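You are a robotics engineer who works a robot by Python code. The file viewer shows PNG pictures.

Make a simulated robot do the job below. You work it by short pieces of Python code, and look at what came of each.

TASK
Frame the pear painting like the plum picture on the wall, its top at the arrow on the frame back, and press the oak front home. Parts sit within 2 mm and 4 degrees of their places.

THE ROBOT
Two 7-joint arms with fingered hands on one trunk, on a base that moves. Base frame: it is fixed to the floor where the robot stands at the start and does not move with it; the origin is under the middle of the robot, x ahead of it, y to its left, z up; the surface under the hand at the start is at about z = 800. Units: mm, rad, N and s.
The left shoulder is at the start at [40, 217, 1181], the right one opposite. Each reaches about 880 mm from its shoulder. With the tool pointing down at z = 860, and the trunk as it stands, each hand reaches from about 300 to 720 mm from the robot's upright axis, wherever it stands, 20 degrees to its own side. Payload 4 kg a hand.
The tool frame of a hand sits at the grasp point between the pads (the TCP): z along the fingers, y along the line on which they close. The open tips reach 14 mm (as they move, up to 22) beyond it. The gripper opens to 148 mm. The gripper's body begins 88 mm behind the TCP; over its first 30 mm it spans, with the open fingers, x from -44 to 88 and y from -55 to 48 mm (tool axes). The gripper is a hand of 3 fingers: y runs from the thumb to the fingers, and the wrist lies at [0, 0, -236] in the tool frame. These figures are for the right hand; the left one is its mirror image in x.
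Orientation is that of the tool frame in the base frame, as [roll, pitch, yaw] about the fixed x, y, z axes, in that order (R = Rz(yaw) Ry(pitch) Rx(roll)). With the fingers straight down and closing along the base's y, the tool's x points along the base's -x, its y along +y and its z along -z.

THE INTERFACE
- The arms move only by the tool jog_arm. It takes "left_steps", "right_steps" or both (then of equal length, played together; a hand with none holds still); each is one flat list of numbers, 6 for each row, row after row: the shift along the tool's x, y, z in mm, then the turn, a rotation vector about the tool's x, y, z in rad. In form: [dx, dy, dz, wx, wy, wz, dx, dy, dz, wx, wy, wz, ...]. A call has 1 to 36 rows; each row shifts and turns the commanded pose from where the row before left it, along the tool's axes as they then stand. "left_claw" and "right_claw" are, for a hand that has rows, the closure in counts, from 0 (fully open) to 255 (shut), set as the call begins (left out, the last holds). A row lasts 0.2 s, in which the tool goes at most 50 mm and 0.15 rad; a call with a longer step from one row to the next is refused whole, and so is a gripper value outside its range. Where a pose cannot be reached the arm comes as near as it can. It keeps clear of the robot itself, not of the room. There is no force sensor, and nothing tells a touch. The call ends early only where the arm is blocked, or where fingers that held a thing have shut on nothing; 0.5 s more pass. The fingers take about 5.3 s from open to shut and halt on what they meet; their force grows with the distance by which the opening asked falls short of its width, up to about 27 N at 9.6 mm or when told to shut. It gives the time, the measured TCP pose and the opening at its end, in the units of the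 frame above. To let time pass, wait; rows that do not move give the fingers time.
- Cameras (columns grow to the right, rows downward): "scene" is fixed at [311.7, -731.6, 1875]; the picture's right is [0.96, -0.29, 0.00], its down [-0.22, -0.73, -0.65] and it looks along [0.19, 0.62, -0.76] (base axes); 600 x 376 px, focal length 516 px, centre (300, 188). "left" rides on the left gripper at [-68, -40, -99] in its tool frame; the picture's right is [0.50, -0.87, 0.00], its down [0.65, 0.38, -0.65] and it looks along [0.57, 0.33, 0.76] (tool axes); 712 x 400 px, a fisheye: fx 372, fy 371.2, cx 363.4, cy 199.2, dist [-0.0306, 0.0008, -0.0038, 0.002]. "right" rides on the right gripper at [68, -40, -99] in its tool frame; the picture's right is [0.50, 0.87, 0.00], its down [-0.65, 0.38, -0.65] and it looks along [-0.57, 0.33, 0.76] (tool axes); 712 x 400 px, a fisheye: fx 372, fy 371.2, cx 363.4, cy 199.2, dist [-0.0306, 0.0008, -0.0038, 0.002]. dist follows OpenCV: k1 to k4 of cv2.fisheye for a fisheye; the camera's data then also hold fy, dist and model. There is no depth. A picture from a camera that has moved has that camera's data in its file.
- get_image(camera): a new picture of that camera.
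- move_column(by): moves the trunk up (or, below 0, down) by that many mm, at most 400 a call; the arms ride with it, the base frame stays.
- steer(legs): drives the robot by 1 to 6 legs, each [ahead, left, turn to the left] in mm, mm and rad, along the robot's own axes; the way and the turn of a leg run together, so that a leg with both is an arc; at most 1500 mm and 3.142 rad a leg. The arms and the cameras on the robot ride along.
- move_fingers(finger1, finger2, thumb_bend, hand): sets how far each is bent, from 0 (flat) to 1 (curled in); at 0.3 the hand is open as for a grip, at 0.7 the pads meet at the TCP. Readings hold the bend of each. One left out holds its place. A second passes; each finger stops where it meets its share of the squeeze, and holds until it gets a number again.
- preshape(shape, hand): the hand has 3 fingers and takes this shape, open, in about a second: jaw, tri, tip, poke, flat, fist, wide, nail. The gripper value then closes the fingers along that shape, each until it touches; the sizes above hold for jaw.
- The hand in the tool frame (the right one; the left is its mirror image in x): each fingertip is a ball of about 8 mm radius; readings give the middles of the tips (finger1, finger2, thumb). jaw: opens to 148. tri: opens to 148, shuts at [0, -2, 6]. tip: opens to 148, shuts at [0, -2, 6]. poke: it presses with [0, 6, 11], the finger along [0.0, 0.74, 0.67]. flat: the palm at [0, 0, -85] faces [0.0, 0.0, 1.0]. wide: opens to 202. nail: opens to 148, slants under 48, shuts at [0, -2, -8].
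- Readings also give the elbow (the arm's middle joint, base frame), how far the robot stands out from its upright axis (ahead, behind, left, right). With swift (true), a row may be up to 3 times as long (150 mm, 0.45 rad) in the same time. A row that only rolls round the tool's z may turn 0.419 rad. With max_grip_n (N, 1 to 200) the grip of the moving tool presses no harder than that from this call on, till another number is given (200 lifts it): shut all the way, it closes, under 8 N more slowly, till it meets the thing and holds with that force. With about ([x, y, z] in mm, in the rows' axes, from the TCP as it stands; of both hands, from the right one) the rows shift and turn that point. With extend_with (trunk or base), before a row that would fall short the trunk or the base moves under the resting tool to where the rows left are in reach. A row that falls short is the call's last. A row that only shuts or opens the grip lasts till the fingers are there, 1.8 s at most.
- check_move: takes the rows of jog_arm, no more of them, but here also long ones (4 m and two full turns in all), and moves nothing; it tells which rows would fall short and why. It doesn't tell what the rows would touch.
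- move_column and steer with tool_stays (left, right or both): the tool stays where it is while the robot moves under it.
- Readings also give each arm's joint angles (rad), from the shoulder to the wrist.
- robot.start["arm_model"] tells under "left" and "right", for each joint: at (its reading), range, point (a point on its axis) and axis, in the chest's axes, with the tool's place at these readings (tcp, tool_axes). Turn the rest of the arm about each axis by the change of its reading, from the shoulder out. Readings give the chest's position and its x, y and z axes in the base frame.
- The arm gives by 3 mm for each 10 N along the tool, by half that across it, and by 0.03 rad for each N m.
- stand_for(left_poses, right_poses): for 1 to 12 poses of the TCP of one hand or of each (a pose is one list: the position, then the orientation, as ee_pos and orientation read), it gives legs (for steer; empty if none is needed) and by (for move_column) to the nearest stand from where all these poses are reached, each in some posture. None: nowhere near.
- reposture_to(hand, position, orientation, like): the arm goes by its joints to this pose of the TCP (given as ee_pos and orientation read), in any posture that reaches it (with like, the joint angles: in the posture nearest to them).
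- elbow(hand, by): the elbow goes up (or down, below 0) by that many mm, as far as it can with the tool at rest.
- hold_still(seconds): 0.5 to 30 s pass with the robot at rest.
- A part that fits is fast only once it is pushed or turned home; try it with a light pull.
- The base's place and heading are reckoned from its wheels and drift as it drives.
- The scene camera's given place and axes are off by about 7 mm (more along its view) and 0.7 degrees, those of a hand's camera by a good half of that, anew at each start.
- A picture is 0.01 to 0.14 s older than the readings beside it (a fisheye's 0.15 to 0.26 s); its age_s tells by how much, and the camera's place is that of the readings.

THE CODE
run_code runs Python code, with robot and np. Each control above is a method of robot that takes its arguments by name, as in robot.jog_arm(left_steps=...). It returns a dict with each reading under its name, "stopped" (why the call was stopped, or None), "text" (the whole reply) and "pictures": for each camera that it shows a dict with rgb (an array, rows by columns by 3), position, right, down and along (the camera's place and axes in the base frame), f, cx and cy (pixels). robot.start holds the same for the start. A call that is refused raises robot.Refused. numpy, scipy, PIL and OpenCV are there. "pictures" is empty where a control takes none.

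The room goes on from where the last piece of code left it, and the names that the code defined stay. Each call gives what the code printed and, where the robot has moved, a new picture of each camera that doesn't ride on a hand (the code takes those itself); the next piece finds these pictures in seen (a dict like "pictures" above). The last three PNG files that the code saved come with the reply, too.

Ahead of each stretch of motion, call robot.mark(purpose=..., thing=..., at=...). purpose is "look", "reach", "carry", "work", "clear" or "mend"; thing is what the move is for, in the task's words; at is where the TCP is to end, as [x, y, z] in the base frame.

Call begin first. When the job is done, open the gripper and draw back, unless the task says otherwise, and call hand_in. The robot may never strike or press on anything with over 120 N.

Request:
begin()

```text
The code runs in /workdir/runs/start0.
time_s: 0.0
left_ee_pos: [522.9, 248.5, 1060.0]
left_orientation: [-3.141, 0.0, -3.141]
left_finger_gap: 147.8
left_shape: jaw
left_bend: [0.3, 0.3, 0.3]
left_fingertips: [[-70.7, 40.3, 5.6], [71.1, 40.5, 4.9], [-0.6, -82.7, 6.3]]
left_joint angles: [1.854, 0.742, -1.634, 1.613, -2.066, 2.084, -1.4]
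left_elbow: [319.9, 440.2, 1260.0]
right_ee_pos: [412.5, -182.9, 1030.5]
right_orientation: [3.14, -0.002, -3.141]
right_finger_gap: 147.8
right_shape: jaw
right_bend: [0.3, 0.3, 0.3]
right_fingertips: [[71.2, 40.3, 6.1], [-71.4, 40.8, 5.8], [0.1, -82.0, 7.0]]
right_joint angles: [1.609, 0.745, -1.312, 2.101, -2.217, 2.26, 2.136]
right_elbow: [326.5, -442.1, 1200.5]
trunk travel left (down, up): [-352.0, 154.0]
robot x, y, heading: [-0.3, -0.7, -0.001]
stands out: [617.0, 276.0, 511.0, 513.0]
chest position: [5.1, -0.0, 1179.7]
chest axes: [[1.0, 0.0, -0.0046], [0.0, 1.0, -0.0001], [0.0046, 0.0001, 1.0]]
at 0 s; pictures: scene
```

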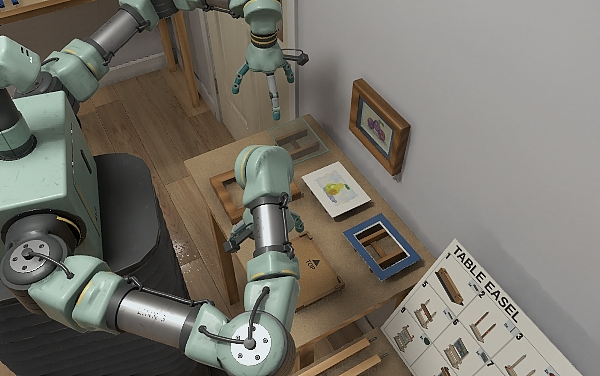

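```python
from PIL import Image
import cv2
print(robot.start.keys())
print(robot.start['arm_model'])
P={}
for c in ['scene','left','right']:
    r=robot.get_image(camera=c)
    p=r['pictures'][c]; P[c]=p
    print(c,{k:v for k,v in p.items() if k!='rgb'})
    im=Image.fromarray(p['rgb']); im.resize((im.width*2+ (600 if c=='scene' else 0),im.height*2+(376 if c=='scene' else 0)),Image.LANCZOS).save(c+'.png')
```

```text
dict_keys(['stopped', 'text', 'time_s', 'left_ee_pos', 'left_orientation', 'left_finger_gap', 'left_shape', 'left_bend', 'left_fingertips', 'left_joint angles', 'left_elbow', 'right_ee_pos', 'right_orientation', 'right_finger_gap', 'right_shape', 'right_bend', 'right_fingertips', 'right_joint angles', 'right_elbow', 'trunk travel left (down, up)', 'robot x, y, heading', 'stands out', 'chest position', 'chest axes', 'pictures', 'arm_model'])
{'left': {'at': [1.85389, 0.74159, -1.6331, 1.61286, -2.06682, 2.08305, -1.40045], 'range': [[-1.15192, 2.96706], [-0.40143, 2.56563], [-2.56563, 2.56563], [0.03491, 2.51327], [-2.86234, 2.86234], [-2.86234, 2.86234], [-3.00197, 3.00197]], 'point': [[34.6, 146.2, 1.0], [34.6, 216.4, 1.0], [112.1, 290.4, 24.0], [312.8, 440.9, 81.4], [391.2, 392.4, 98.8], [510.9, 248.2, 121.9], [511.4, 248.2, 66.9]], 'axis': [[0.0, -1.0, -0.0001], [-0.2837, -0.0001, 0.9589], [-0.7071, -0.6754, -0.2093], [0.2428, 0.046, -0.969], [-0.6338, 0.7637, -0.1225], [0.1422, 0.8534, 0.5015], [-0.0083, -0.0001, 1.0]], 'slides': [False, False, False, False, False, False, False], 'tcp': [512.9, 248.2, -113.8], 'tool_axes': [[-1.0, -0.0004, -0.0083], [-0.0004, 1.0, 0.0001], [0.0083, 0.0001, -1.0]]}, 'right': {'at': [1.60919, 0.74456, -1.31196, 2.10225, -2.21709, 2.26055, 2.13593], 'range': [[-1.15192, 2.96706], [-0.40143, 2.56563], [-2.56563, 2.56563],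 [0.03491, 2.51327], [-2.86234, 2.86234], [-2.86234, 2.86234], [-3.00197, 3.00197]], 'point': [[34.6, -146.6, 1.0], [34.6, -216.7, 1.0], [115.1, -291.0, 4.4], [322.2, -442.9, 21.0], [367.3, -364.6, 46.5], [401.8, -184.0, 89.7], [402.2, -184.0, 34.7]], 'axis': [[0.0, -1.0, -0.0001], [0.043, 0.0001, -0.9991], [0.7347, -0.6777, 0.0315], [-0.2149, -0.1883, 0.9583], [0.1824, 0.9562, 0.2288], [-0.46, 0.7313, -0.5036], [0.008, 0.0004, -1.0]], 'slides': [False, False, False, False, False, False, False], 'tcp': [403.7, -183.9, -146.0], 'tool_axes': [[-1.0, -0.0004, -0.008], [-0.0004, 1.0, 0.0004], [0.008, 0.0004, -1.0]]}}
scene {'position': array([ 311.7, -731.6, 1875. ]), 'right': array([ 0.958 , -0.2867,  0.    ]), 'down': array([-0.218 , -0.7283, -0.6497]), 'along': array([ 0.1863,  0.6224, -0.7602]), 'f': 516.5, 'cx': 300.0, 'cy': 188.0, 'age_s': 0.11}
left {'position': array([ 590.7,  208.9, 1159.4]), 'right': array([-0.4997, -0.8662,  0.    ]), 'down': array([-0.6551,  0.3778,  0.6543]), 'along': array([-0.5668,  0.327 , -0.7562]), 'f': 372.0, 'cx': 363.4, 'cy': 199.2, 'fy': 371.2, 'dist': array([-0.0306,  0.0008, -0.0038,  0.002 ]), 'model': 'fisheye', 'age_s': 0.195}
right {'position': array([ 345. , -223. , 1128.4]), 'right': array([-0.5016,  0.865 ,  0.0015]), 'down': array([0.6555, 0.379 , 0.6532]), 'along': array([ 0.5645,  0.3286, -0.7572]), 'f': 372.0, 'cx': 363.4, 'cy': 199.2, 'fy': 371.2, 'dist': array([-0.0306,  0.0008, -0.0038,  0.002 ]), 'model': 'fisheye', 'age_s': 0.193}
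at 0 s; pictures: scene.png, left.png, right.png
```

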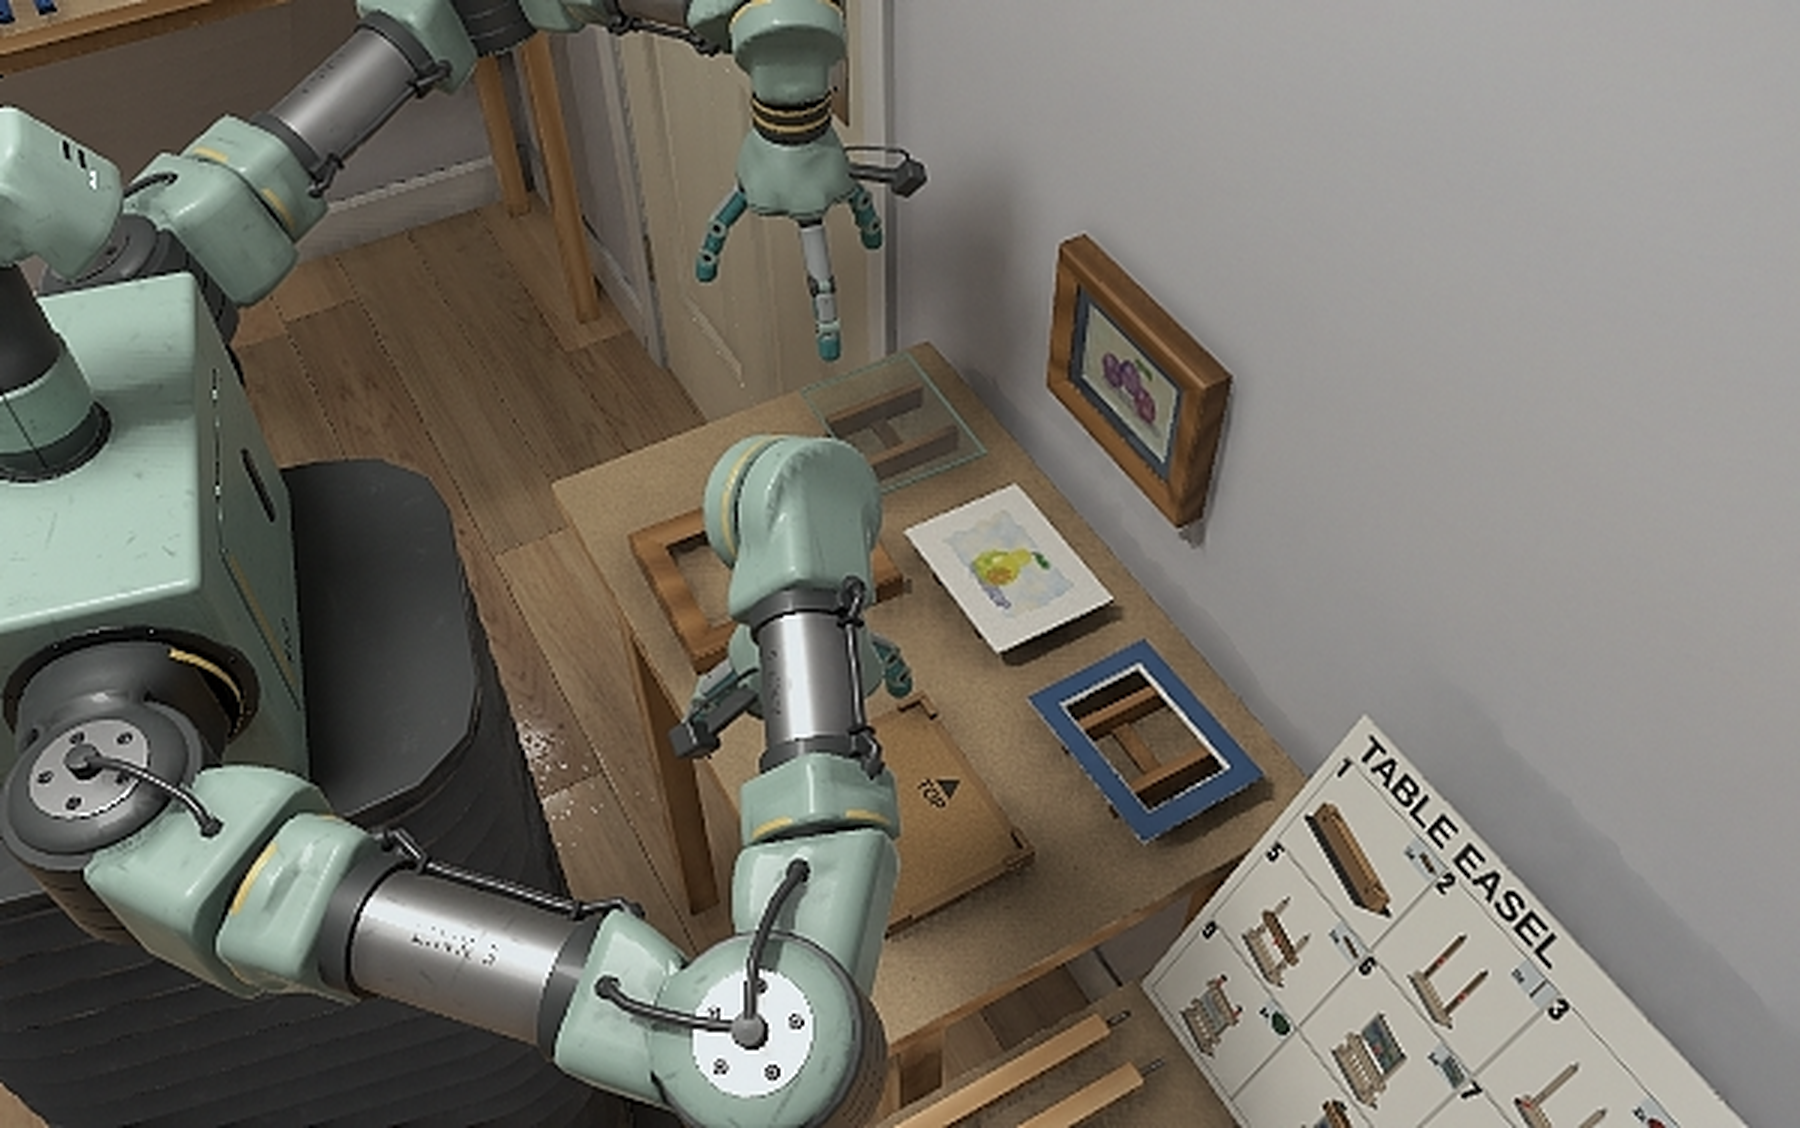

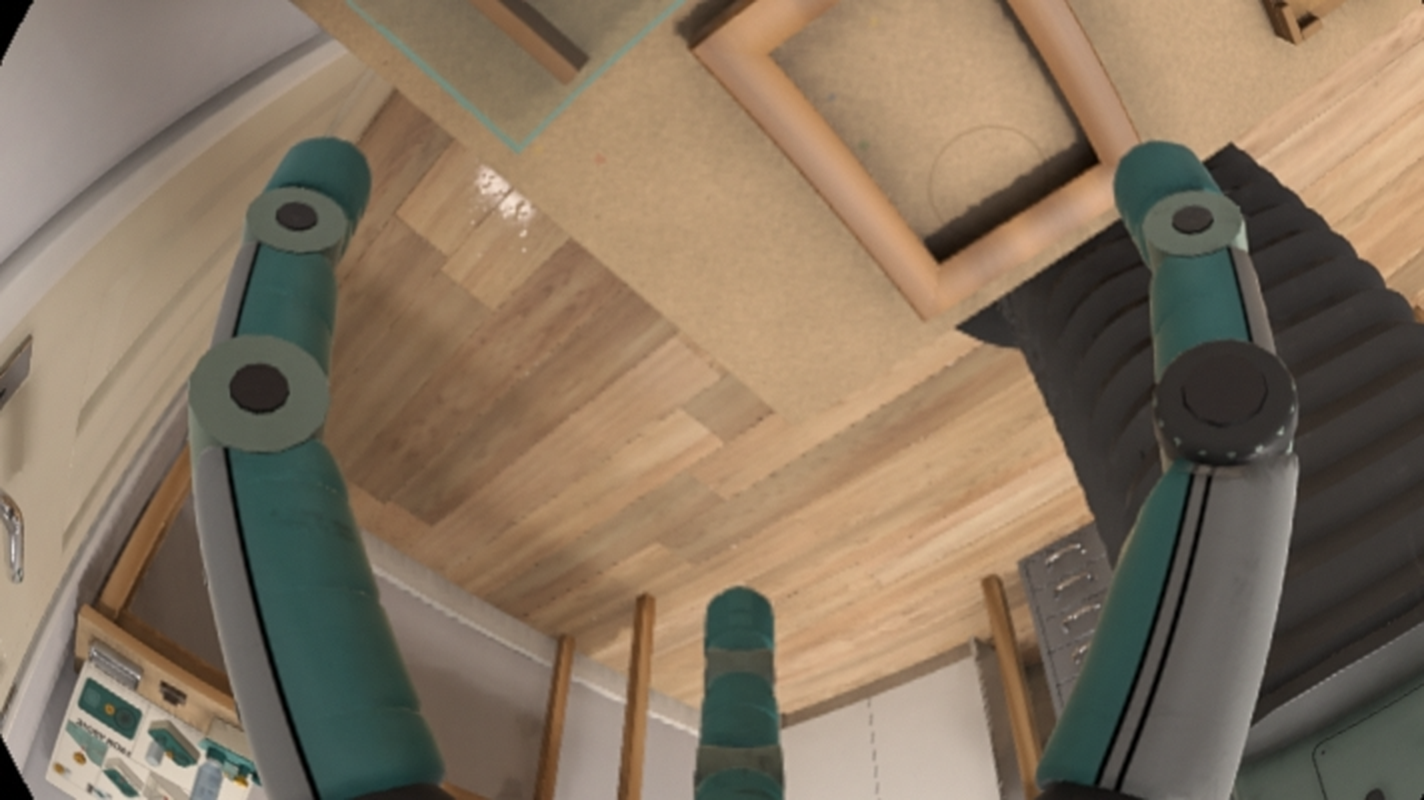

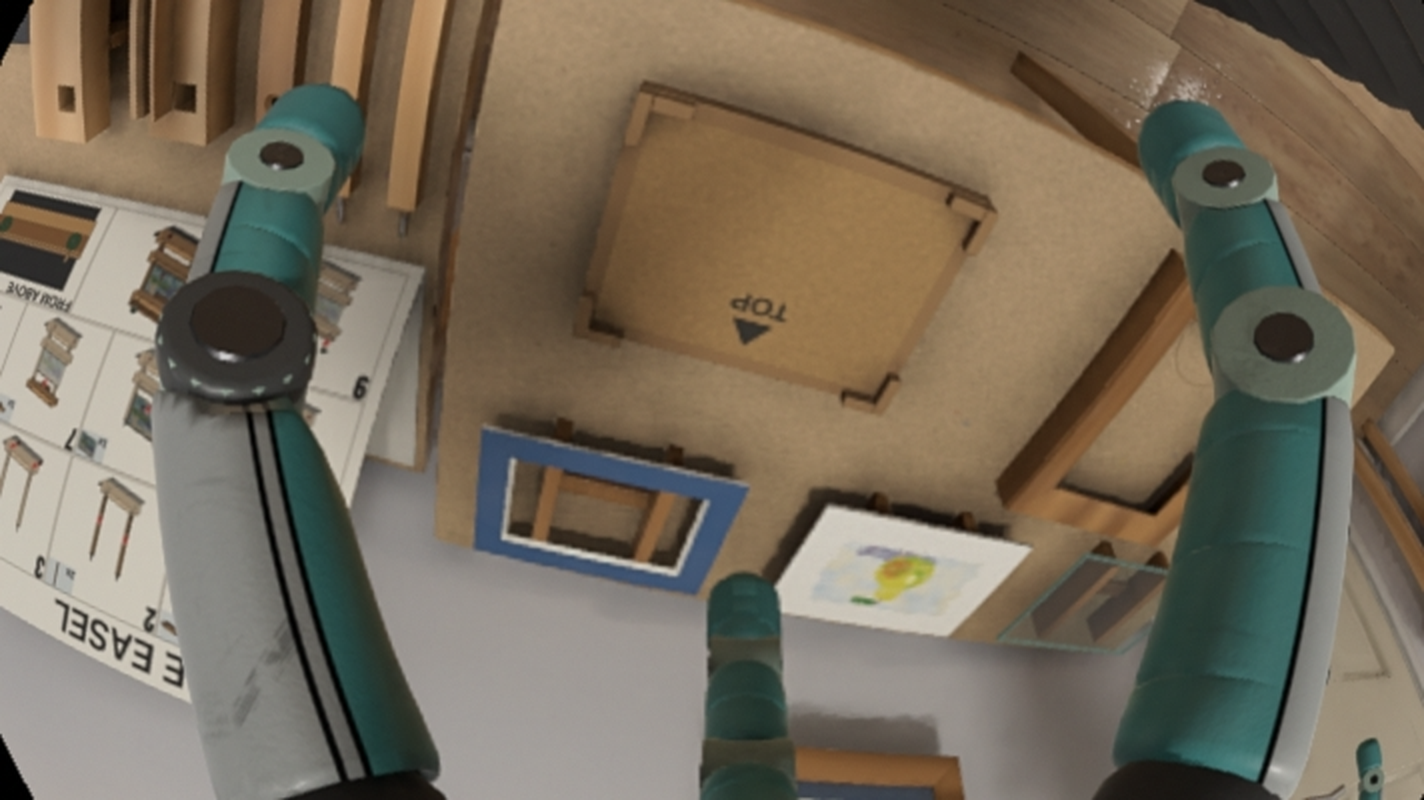

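```python
from scipy.spatial.transform import Rotation as Rot
def axes(p): return np.array([p['right'],p['down'],p['along']],float)
def proj(p,X):
    X=np.asarray(X,float); c=(X-p['position'])@axes(p).T
    if p.get('model')=='fisheye':
        r=np.hypot(c[...,0],c[...,1]); th=np.arctan2(r,c[...,2]); k=p['dist']
        td=th*(1+k[0]*th**2+k[1]*th**4+k[2]*th**6+k[3]*th**8)
        s=td/np.maximum(r,1e-9)
        return np.stack([p['cx']+p['f']*c[...,0]*s,p['cy']+p['fy']*c[...,1]*s],-1)
    return np.stack([p['cx']+p['f']*c[...,0]/c[...,2],p['cy']+p['f']*c[...,1]/c[...,2]],-1)
def ray(p,uv):
    u,v=uv
    if p.get('model')=='fisheye':
        x=(u-p['cx'])/p['f']; y=(v-p['cy'])/p['fy']; td=np.hypot(x,y); th=td; k=p['dist']
        for i in range(20): th=td/(1+k[0]*th**2+k[1]*th**4+k[2]*th**6+k[3]*th**8)
        d=np.array([x/max(td,1e-9)*np.sin(th),y/max(td,1e-9)*np.sin(th),np.cos(th)])
    else: d=np.array([(u-p['cx'])/p['f'],(v-p['cy'])/p['f'],1])
    d=d@axes(p); return d/np.linalg.norm(d)
def onz(p,uv,z):
    d=ray(p,uv); return p['position']+d*(z-p['position'][2])/d[2]
def tri(obs):
    A=np.zeros((3,3));b=np.zeros(3)
    for p,uv in obs:
        d=ray(p,uv); M=np.eye(3)-np.outer(d,d); A+=M; b+=M@p['position']
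    X=np.linalg.solve(A,b)
    return X,[np.round(proj(p,X)-uv,1) for p,uv in obs]
def ortho(p,z,x0,x1,y0,y1,s=2,grid=50):
    # image up = +x, image right = -y
    xs=x1-np.arange(int((x1-x0)*s))/s; ys=y1-np.arange(int((y1-y0)*s))/s
    X,Y=np.meshgrid(xs,ys,indexing='ij')
    uv=proj(p,np.stack([X,Y,np.full_like(X,z)],-1)).astype(np.float32)
    im=cv2.remap(p['rgb'],uv[...,0],uv[...,1],cv2.INTER_CUBIC).copy()
    if grid:
        ov=im.copy()
        for x in range(int(np.ceil(x0/grid))*grid,int(x1)+1,grid):
            r=int(round((x1-x)*s)); cv2.line(ov,(0,r),(im.shape[1],r),(255,255,0),1); cv2.putText(im,str(x),(2,r-2),0,0.45,(255,0,0),1);cv2.putText(ov,str(x),(2,r-2),0,0.45,(255,0,0),1)
        for y in range(int(np.ceil(y0/grid))*grid,int(y1)+1,grid):
            c=int(round((y1-y)*s)); cv2.line(ov,(c,0),(c,im.shape[0]),(255,255,0),1); cv2.putText(im,str(y),(c+2,12),0,0.45,(255,0,0),1);cv2.putText(ov,str(y),(c+2,12),0,0.45,(255,0,0),1)
        im=cv2.addWeighted(im,0.7,ov,0.3,0)
    return im
def save(a,n): Image.fromarray(a).save(n)
def crop(p,u0,v0,u1,v1,s=6,tick=10):
    im=cv2.resize(p['rgb'][v0:v1,u0:u1],None,fx=s,fy=s,interpolation=cv2.INTER_CUBIC)
    for u in range((u0//tick+1)*tick,u1,tick):
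        c=int((u-u0+0.5)*s); cv2.line(im,(c,0),(c,6),(255,0,0),1); cv2.putText(im,str(u),(c-10,18),0,0.35,(255,0,0),1)
    for v in range((v0//tick+1)*tick,v1,tick):
        c=int((v-v0+0.5)*s); cv2.line(im,(0,c),(6,c),(255,0,0),1); cv2.putText(im,str(v),(8,c+4),0,0.35,(255,0,0),1)
    return im
P0=dict(P)
save(ortho(P['scene'],800,200,750,-400,400),'a.png')
save(ortho(P['right'],800,200,750,-400,400),'b.png')
save(ortho(P['left'],800,200,750,-400,400),'c.png')
```

```text
at 0 s; pictures: a.png, b.png, c.png
```

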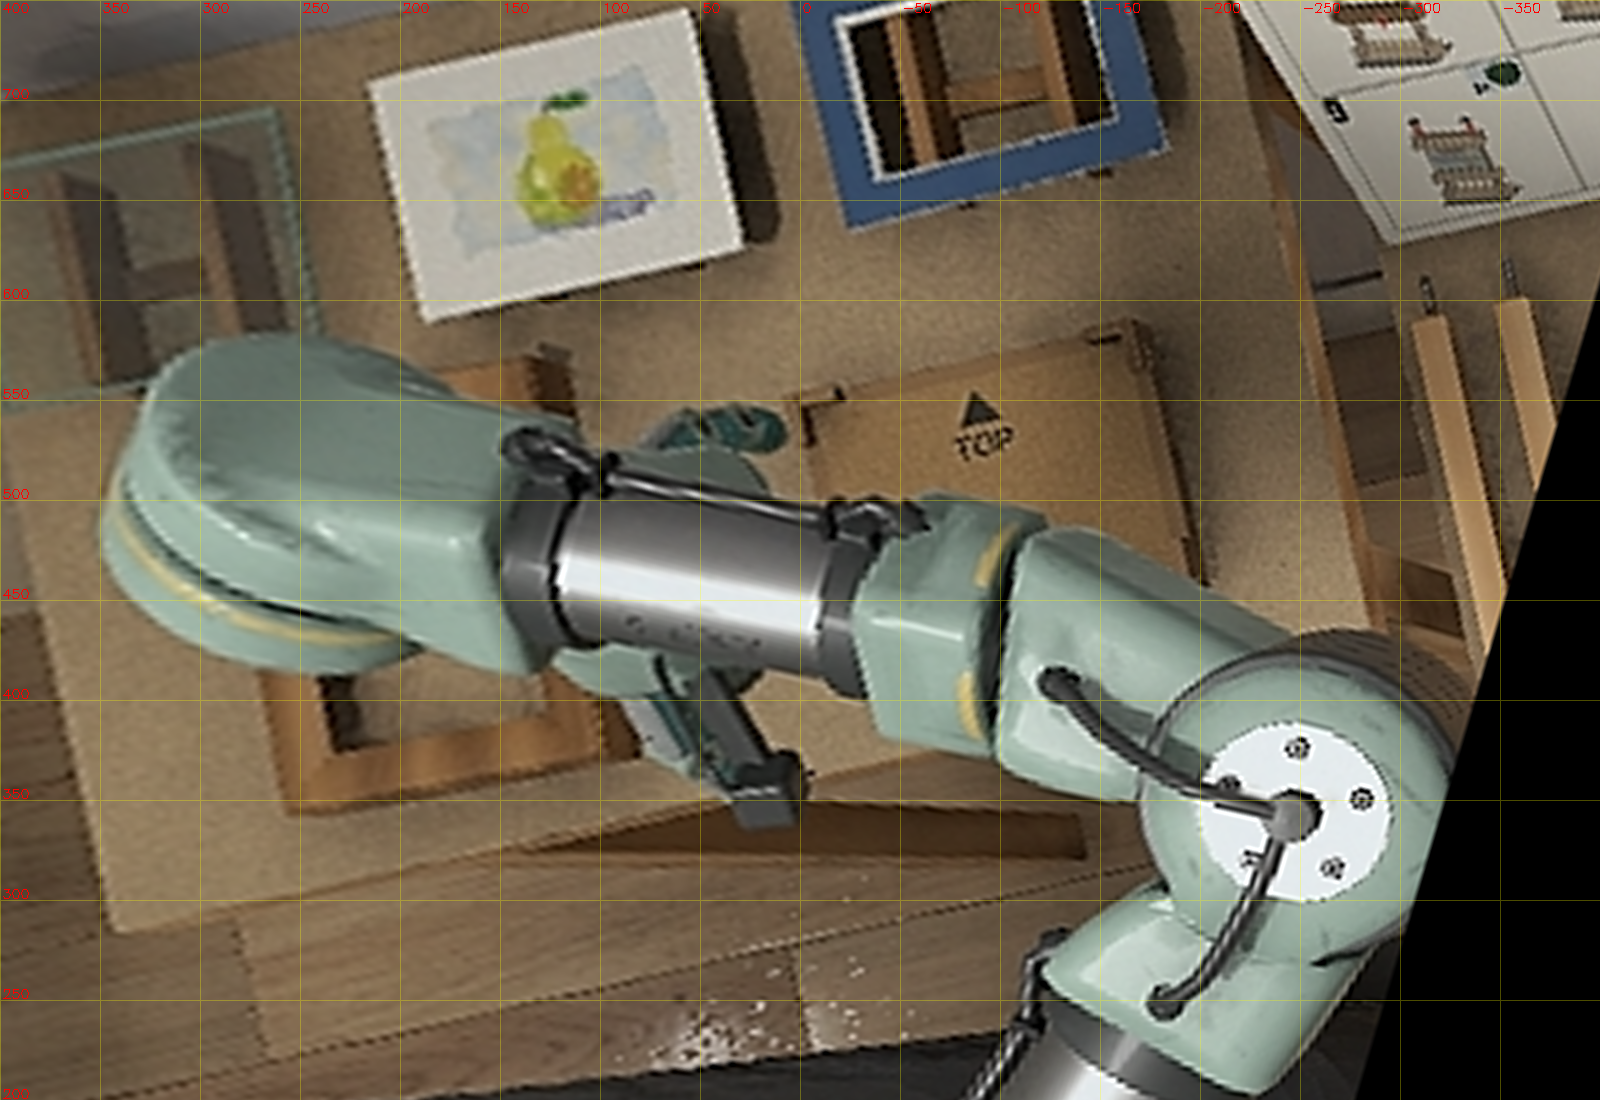

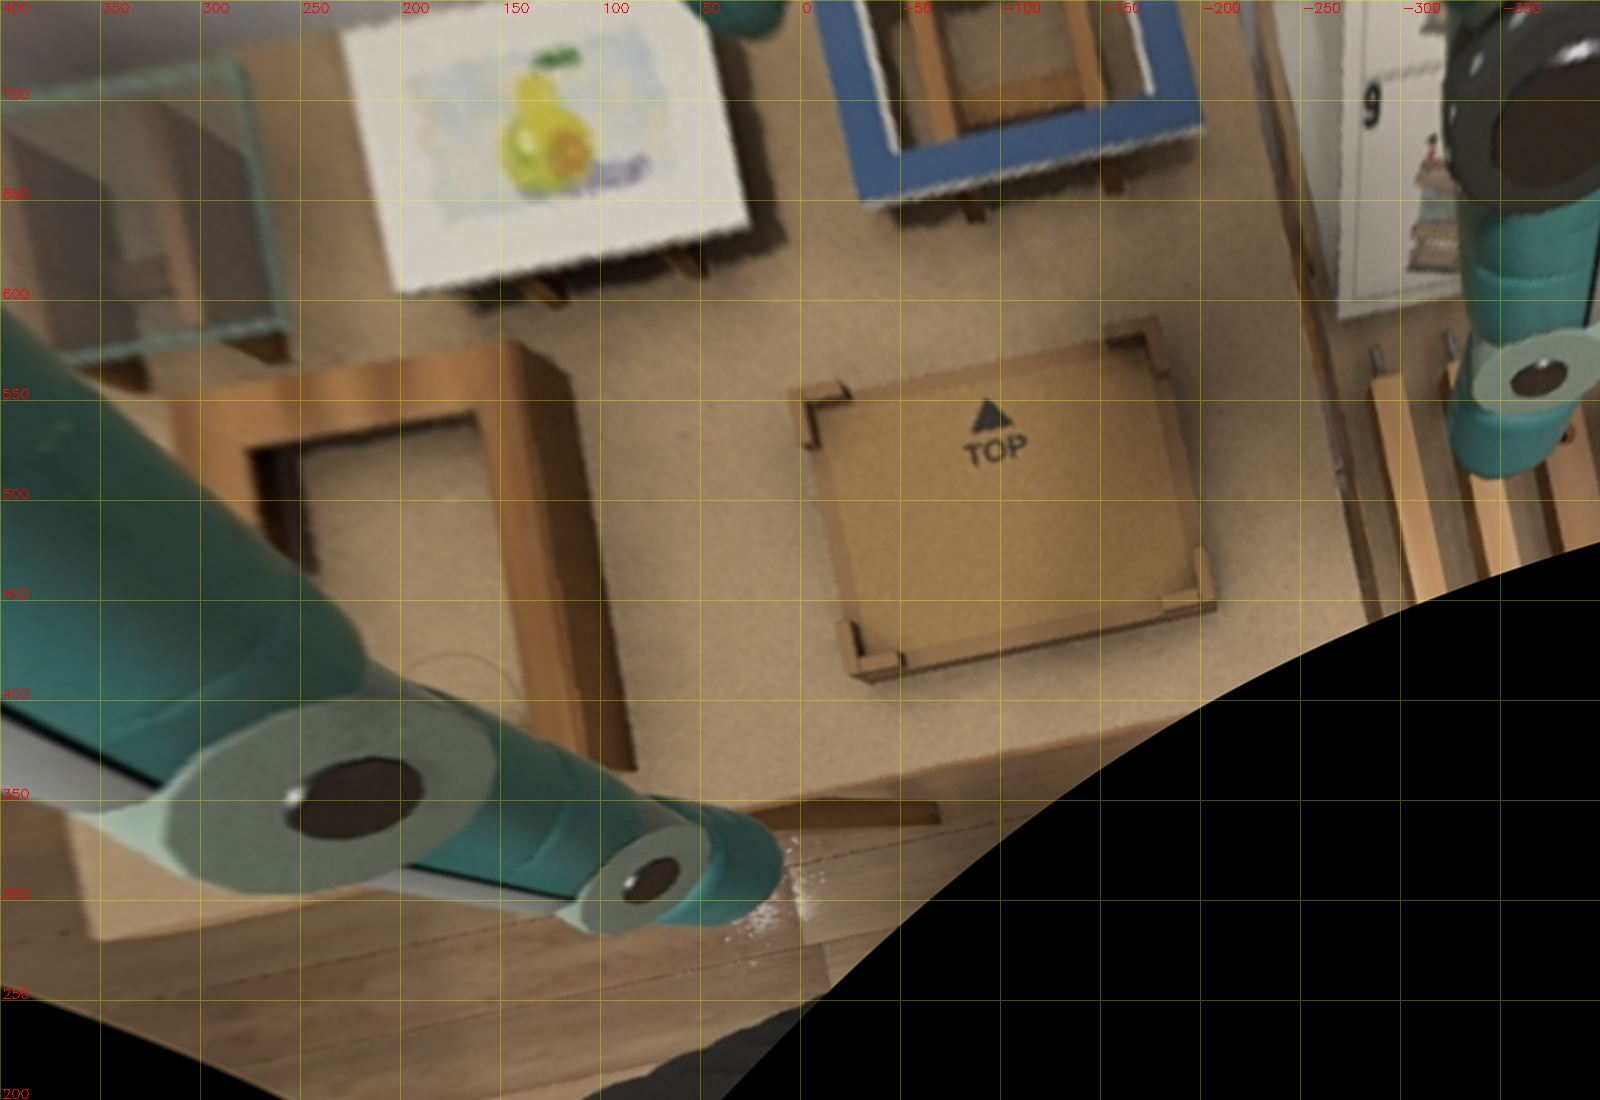

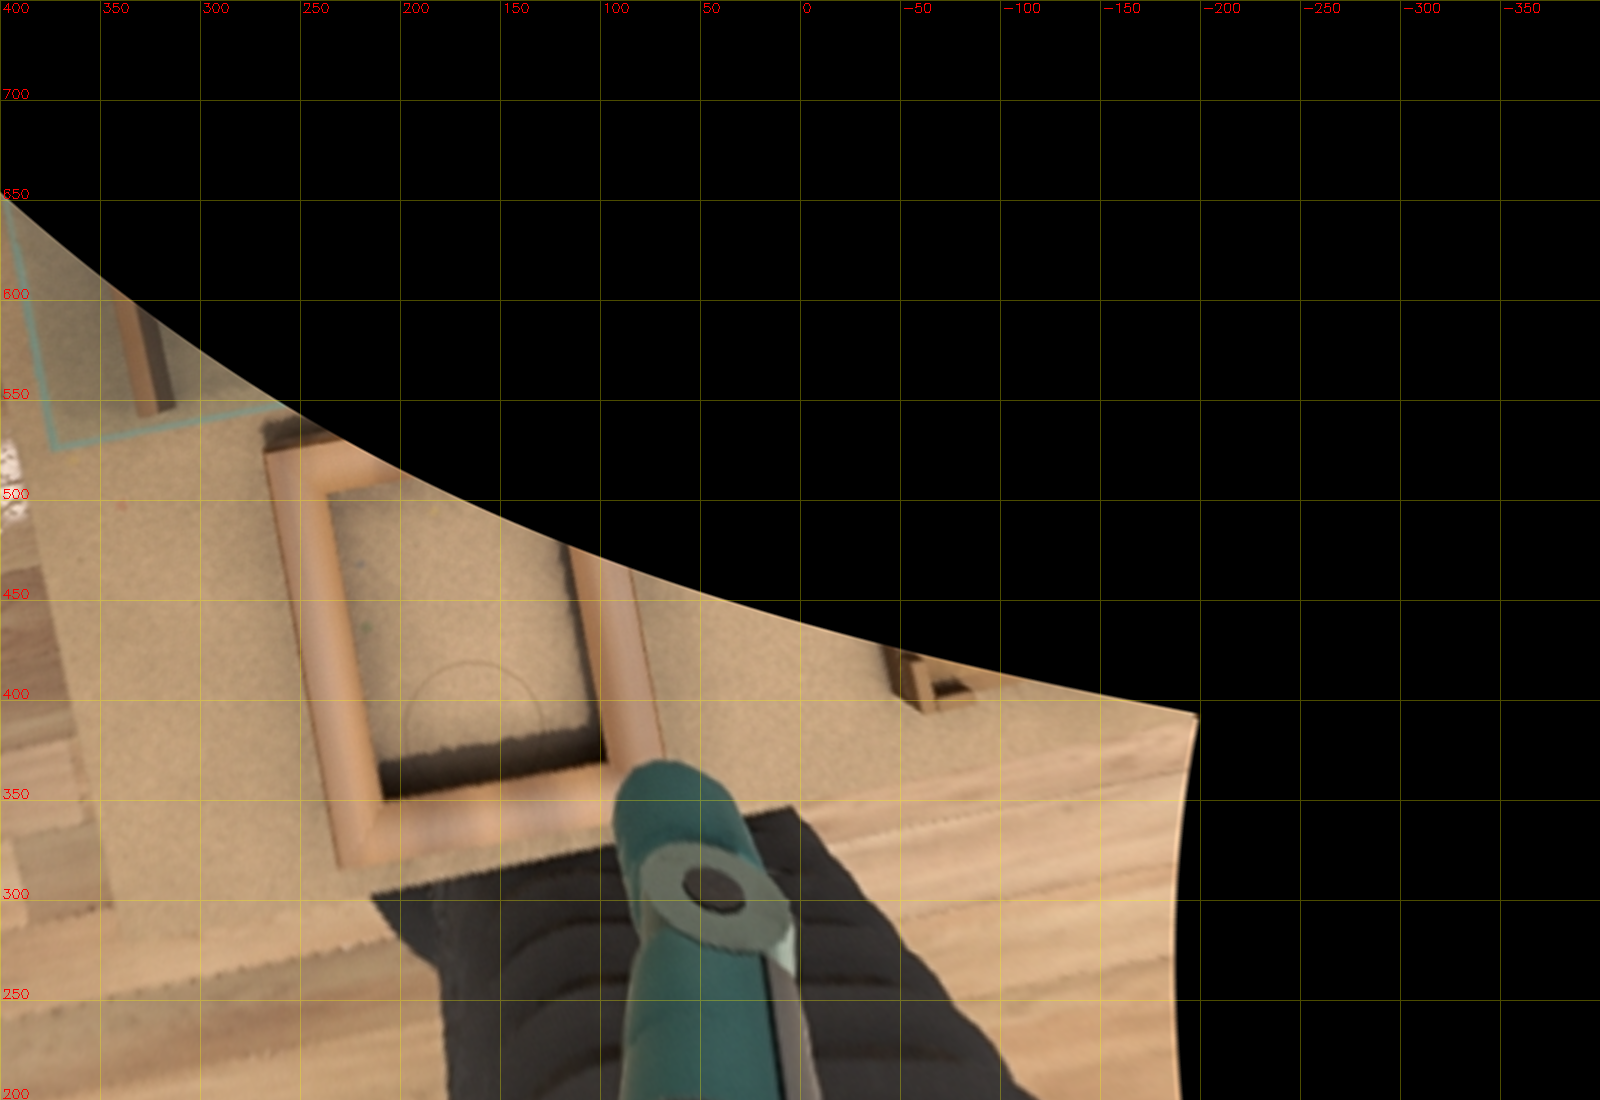

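```python
save(crop(P['scene'],255,70,435,290,s=7),'a.png')
save(crop(P['right'],275,30,510,215,s=7),'b.png')
save(crop(P['right'],225,110,610,400,s=4),'c.png')
```

```text
at 0 s; pictures: a.png, b.png, c.png
```

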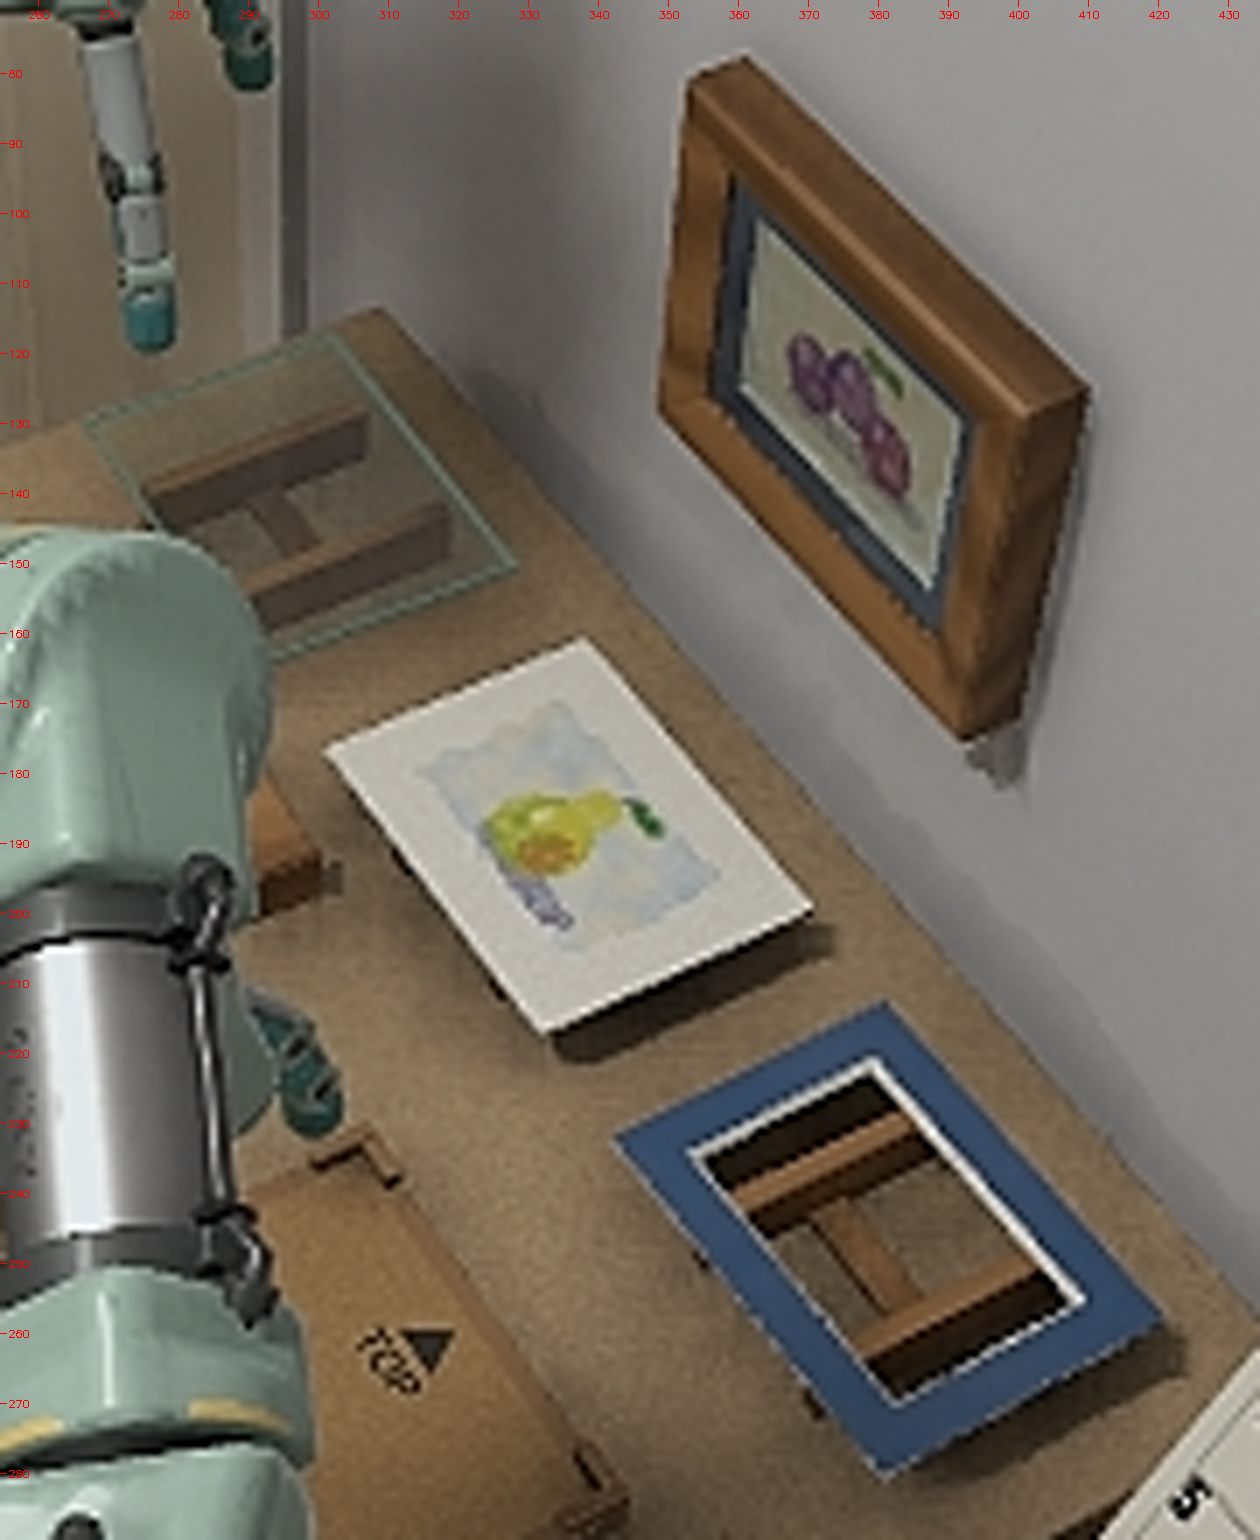

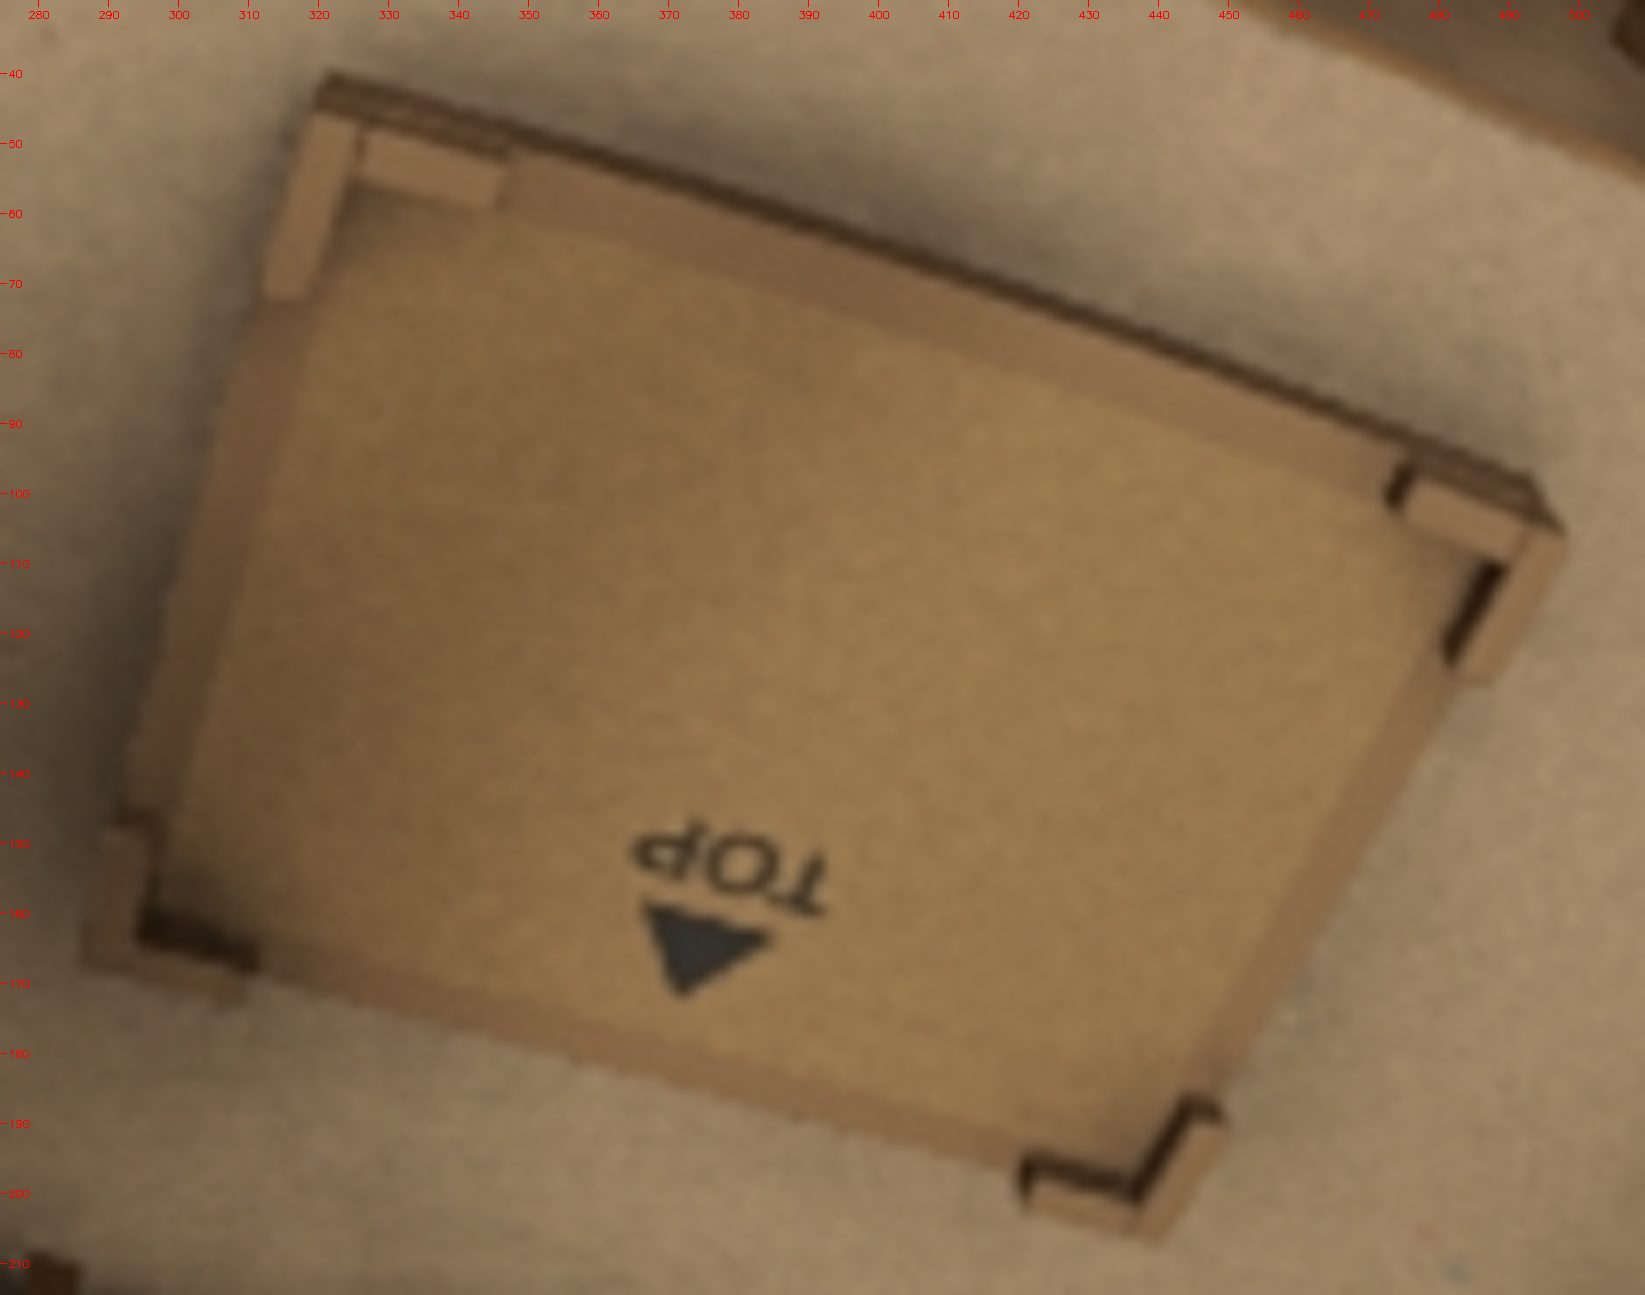

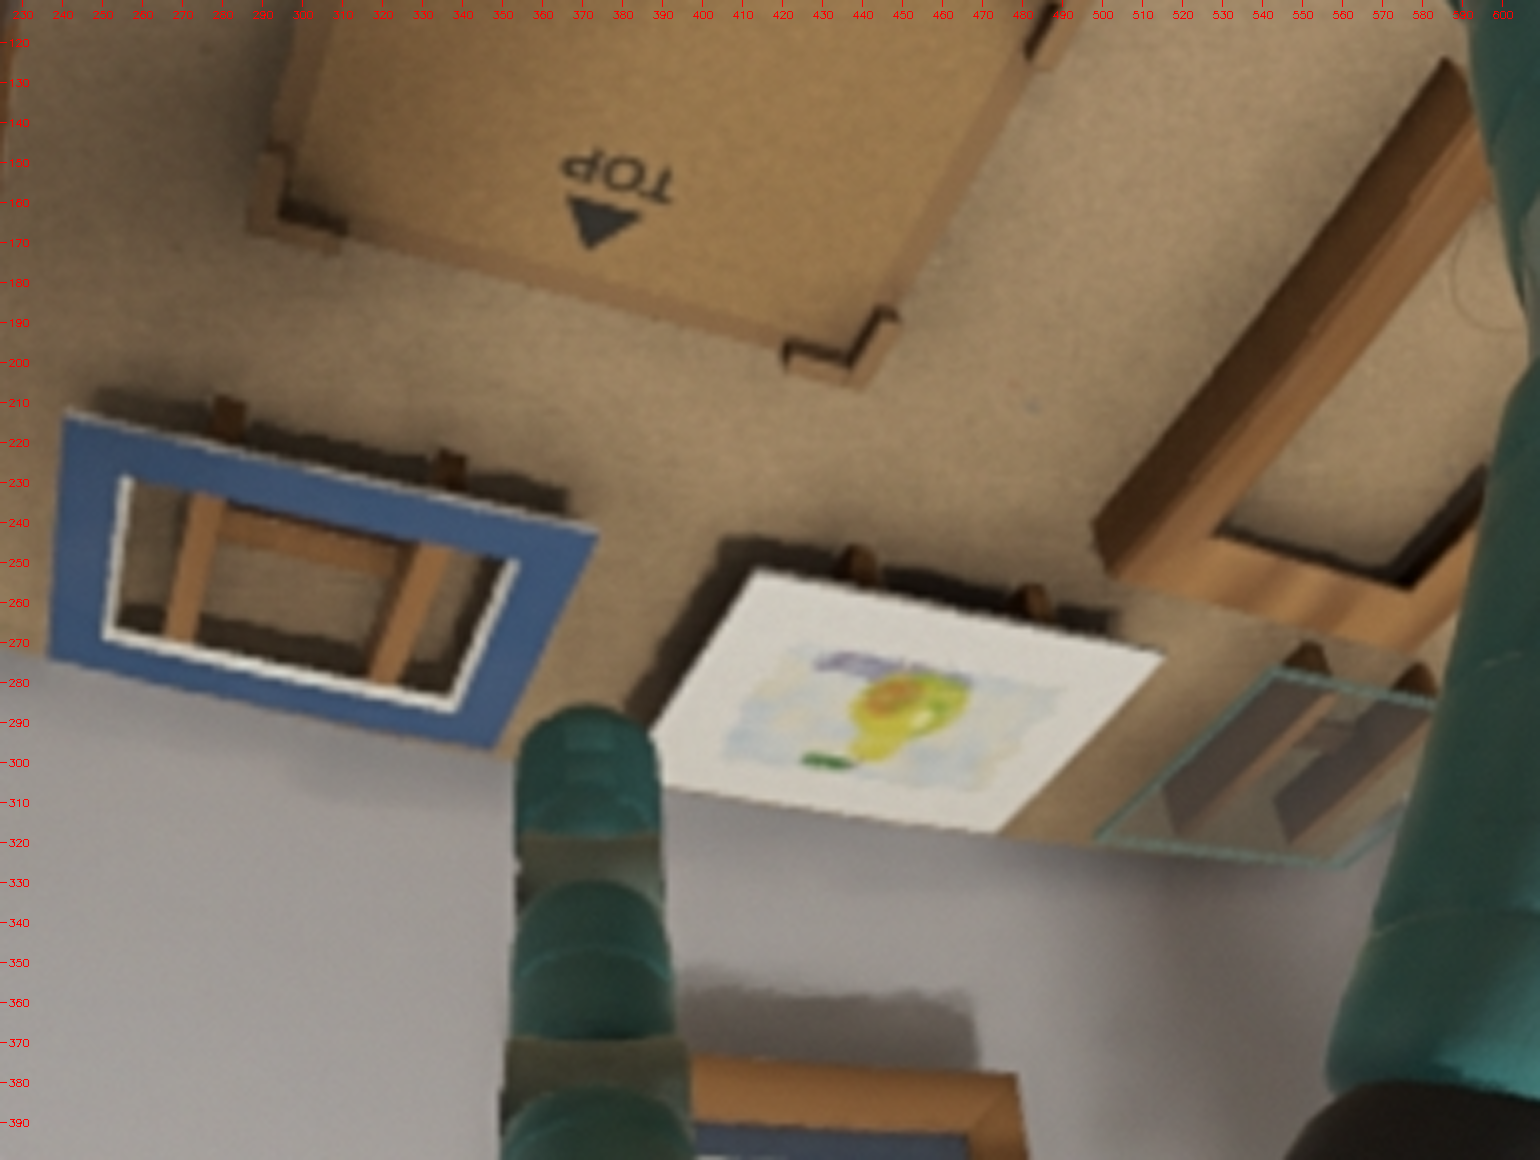

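```python
def cp(o,s): return lambda a,b: np.array([o[0]+a/s-0.5,o[1]+b/s-0.5])
S=cp((255,70),7); Rb=cp((275,30),7); Rc=cp((225,110),4); L=cp((0,0),2); S3=cp((0,0),3)
sc,rt,lf=P['scene'],P['right'],P['left']
obs={
'p_nl':[(sc,S(324,750)),(rt,Rc(1166,654))],
'p_fl':[(sc,S(584,637)),(rt,Rc(997,833))],
'p_nr':[(sc,S(545,1033)),(rt,Rc(755,570))],
'm_nl':[(sc,S(612,1137)),(rt,Rc(598,535))],
'm_fl':[(sc,S(885,999)),(rt,Rc(493,750))],
'm_fr':[(sc,S(1168,1320)),(rt,Rc(47,657))],
'm_nr':[(sc,S(885,1474)),(rt,Rc(64,415))],
'g_fl':[(sc,S(332,328)),(rt,Rc(1345,868))],
'g_fr':[(sc,S(518,568)),(rt,Rc(1095,837))],
'g_nl':[(sc,S(80,425)),(lf,L(517,152))],
'a_tip':[(sc,S(455,1329)),(rt,Rb(681,998))],
'a_l':[(sc,S(402,1332)),(rt,Rb(775,938))],
'a_r':[(sc,S(432,1374)),(rt,Rb(640,902))],
'b_fl':[(sc,S(365,1127)),(rt,Rb(1162,1243))],
'b_nl':[(lf,L(1297,43)),(rt,Rb(1567,537))],
'o_nl':[(sc,S3(630,535)),(lf,L(925,320))],
'o_fr':[(sc,S(318,850)),(rt,Rc(1110,575))],
'o_ifl':[(lf,L(769,55)),(rt,Rc(1410,591))],
't_nl':[(sc,S3(553,486)),(rt,L(1393,352))],
}
for k,o in obs.items():
    X,e=tri(o); print(k,X.round(1),e)
```

```text
p_nl [582.1 166.3 826.1] [array([-0.2, -0.2]), array([-0.5, -0.1])]
p_fl [698.2 189.9 829.8] [array([0.1, 0.1]), array([0.2, 0.1])]
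p_nr [621.8  13.1 818.8] [array([0.2, 0.7]), array([1. , 0.9])]
m_nl [627.4 -42.2 824.6] [array([0.1, 0.9]), array([1.2, 1.3])]
m_fl [743.2 -15.2 827.3] [array([0.3, 1.1]), array([1.4, 1.4])]
m_fr [ 780.8 -172.9  827.6] [array([-0.1,  1.8]), array([1.6, 2.6])]
m_nr [ 664.8 -200.5  826.3] [array([-0.4,  2.1]), array([1.7, 3.8])]
g_fl [654.4 391.3 832.9] [array([0.2, 0.1]), array([ 0.2, -0. ])]
g_fr [685.8 236.8 827.9] [array([-0.1, -0.1]), array([-0.3, -0.1])]
g_nl [533.3 354.9 841.7] [array([-0., -0.]), array([-0. , -0.1])]
a_tip [553.2 -89.3 800.5] [array([-0.2,  1.4]), array([1.4, 2.7])]
a_l [535.9 -83.1 799.1] [array([-0.1,  0.9]), array([0.9, 1.8])]
a_r [ 539.4 -105.2  802.5] [array([-0.3,  1.3]), array([1.1, 2.6])]
b_fl [5.484e+02 3.000e-01 8.091e+02] [array([0. , 0.1]), array([0.1, 0.1])]
b_nl [407.9 -41.4 827.1] [array([-0.1,  1.1]), array([-1.3,  0.5])]
o_nl [342.8 227.5 832.7] [array([-0.3, -0.2]), array([ 0.2, -0.9])]
o_fr [568.4 126.2 815. ] [array([0.1, 0.1]), array([0.1, 0. ])]
o_ifl [509.8 234.4 827.7] [array([-0. , -0.4]), array([ 0.2, -0.1])]
t_nl [285.5 323.7 815.9] [array([ 0., -0.]), array([-0., -0.])]
at 0 s; pictures: none, as the robot has not moved
```

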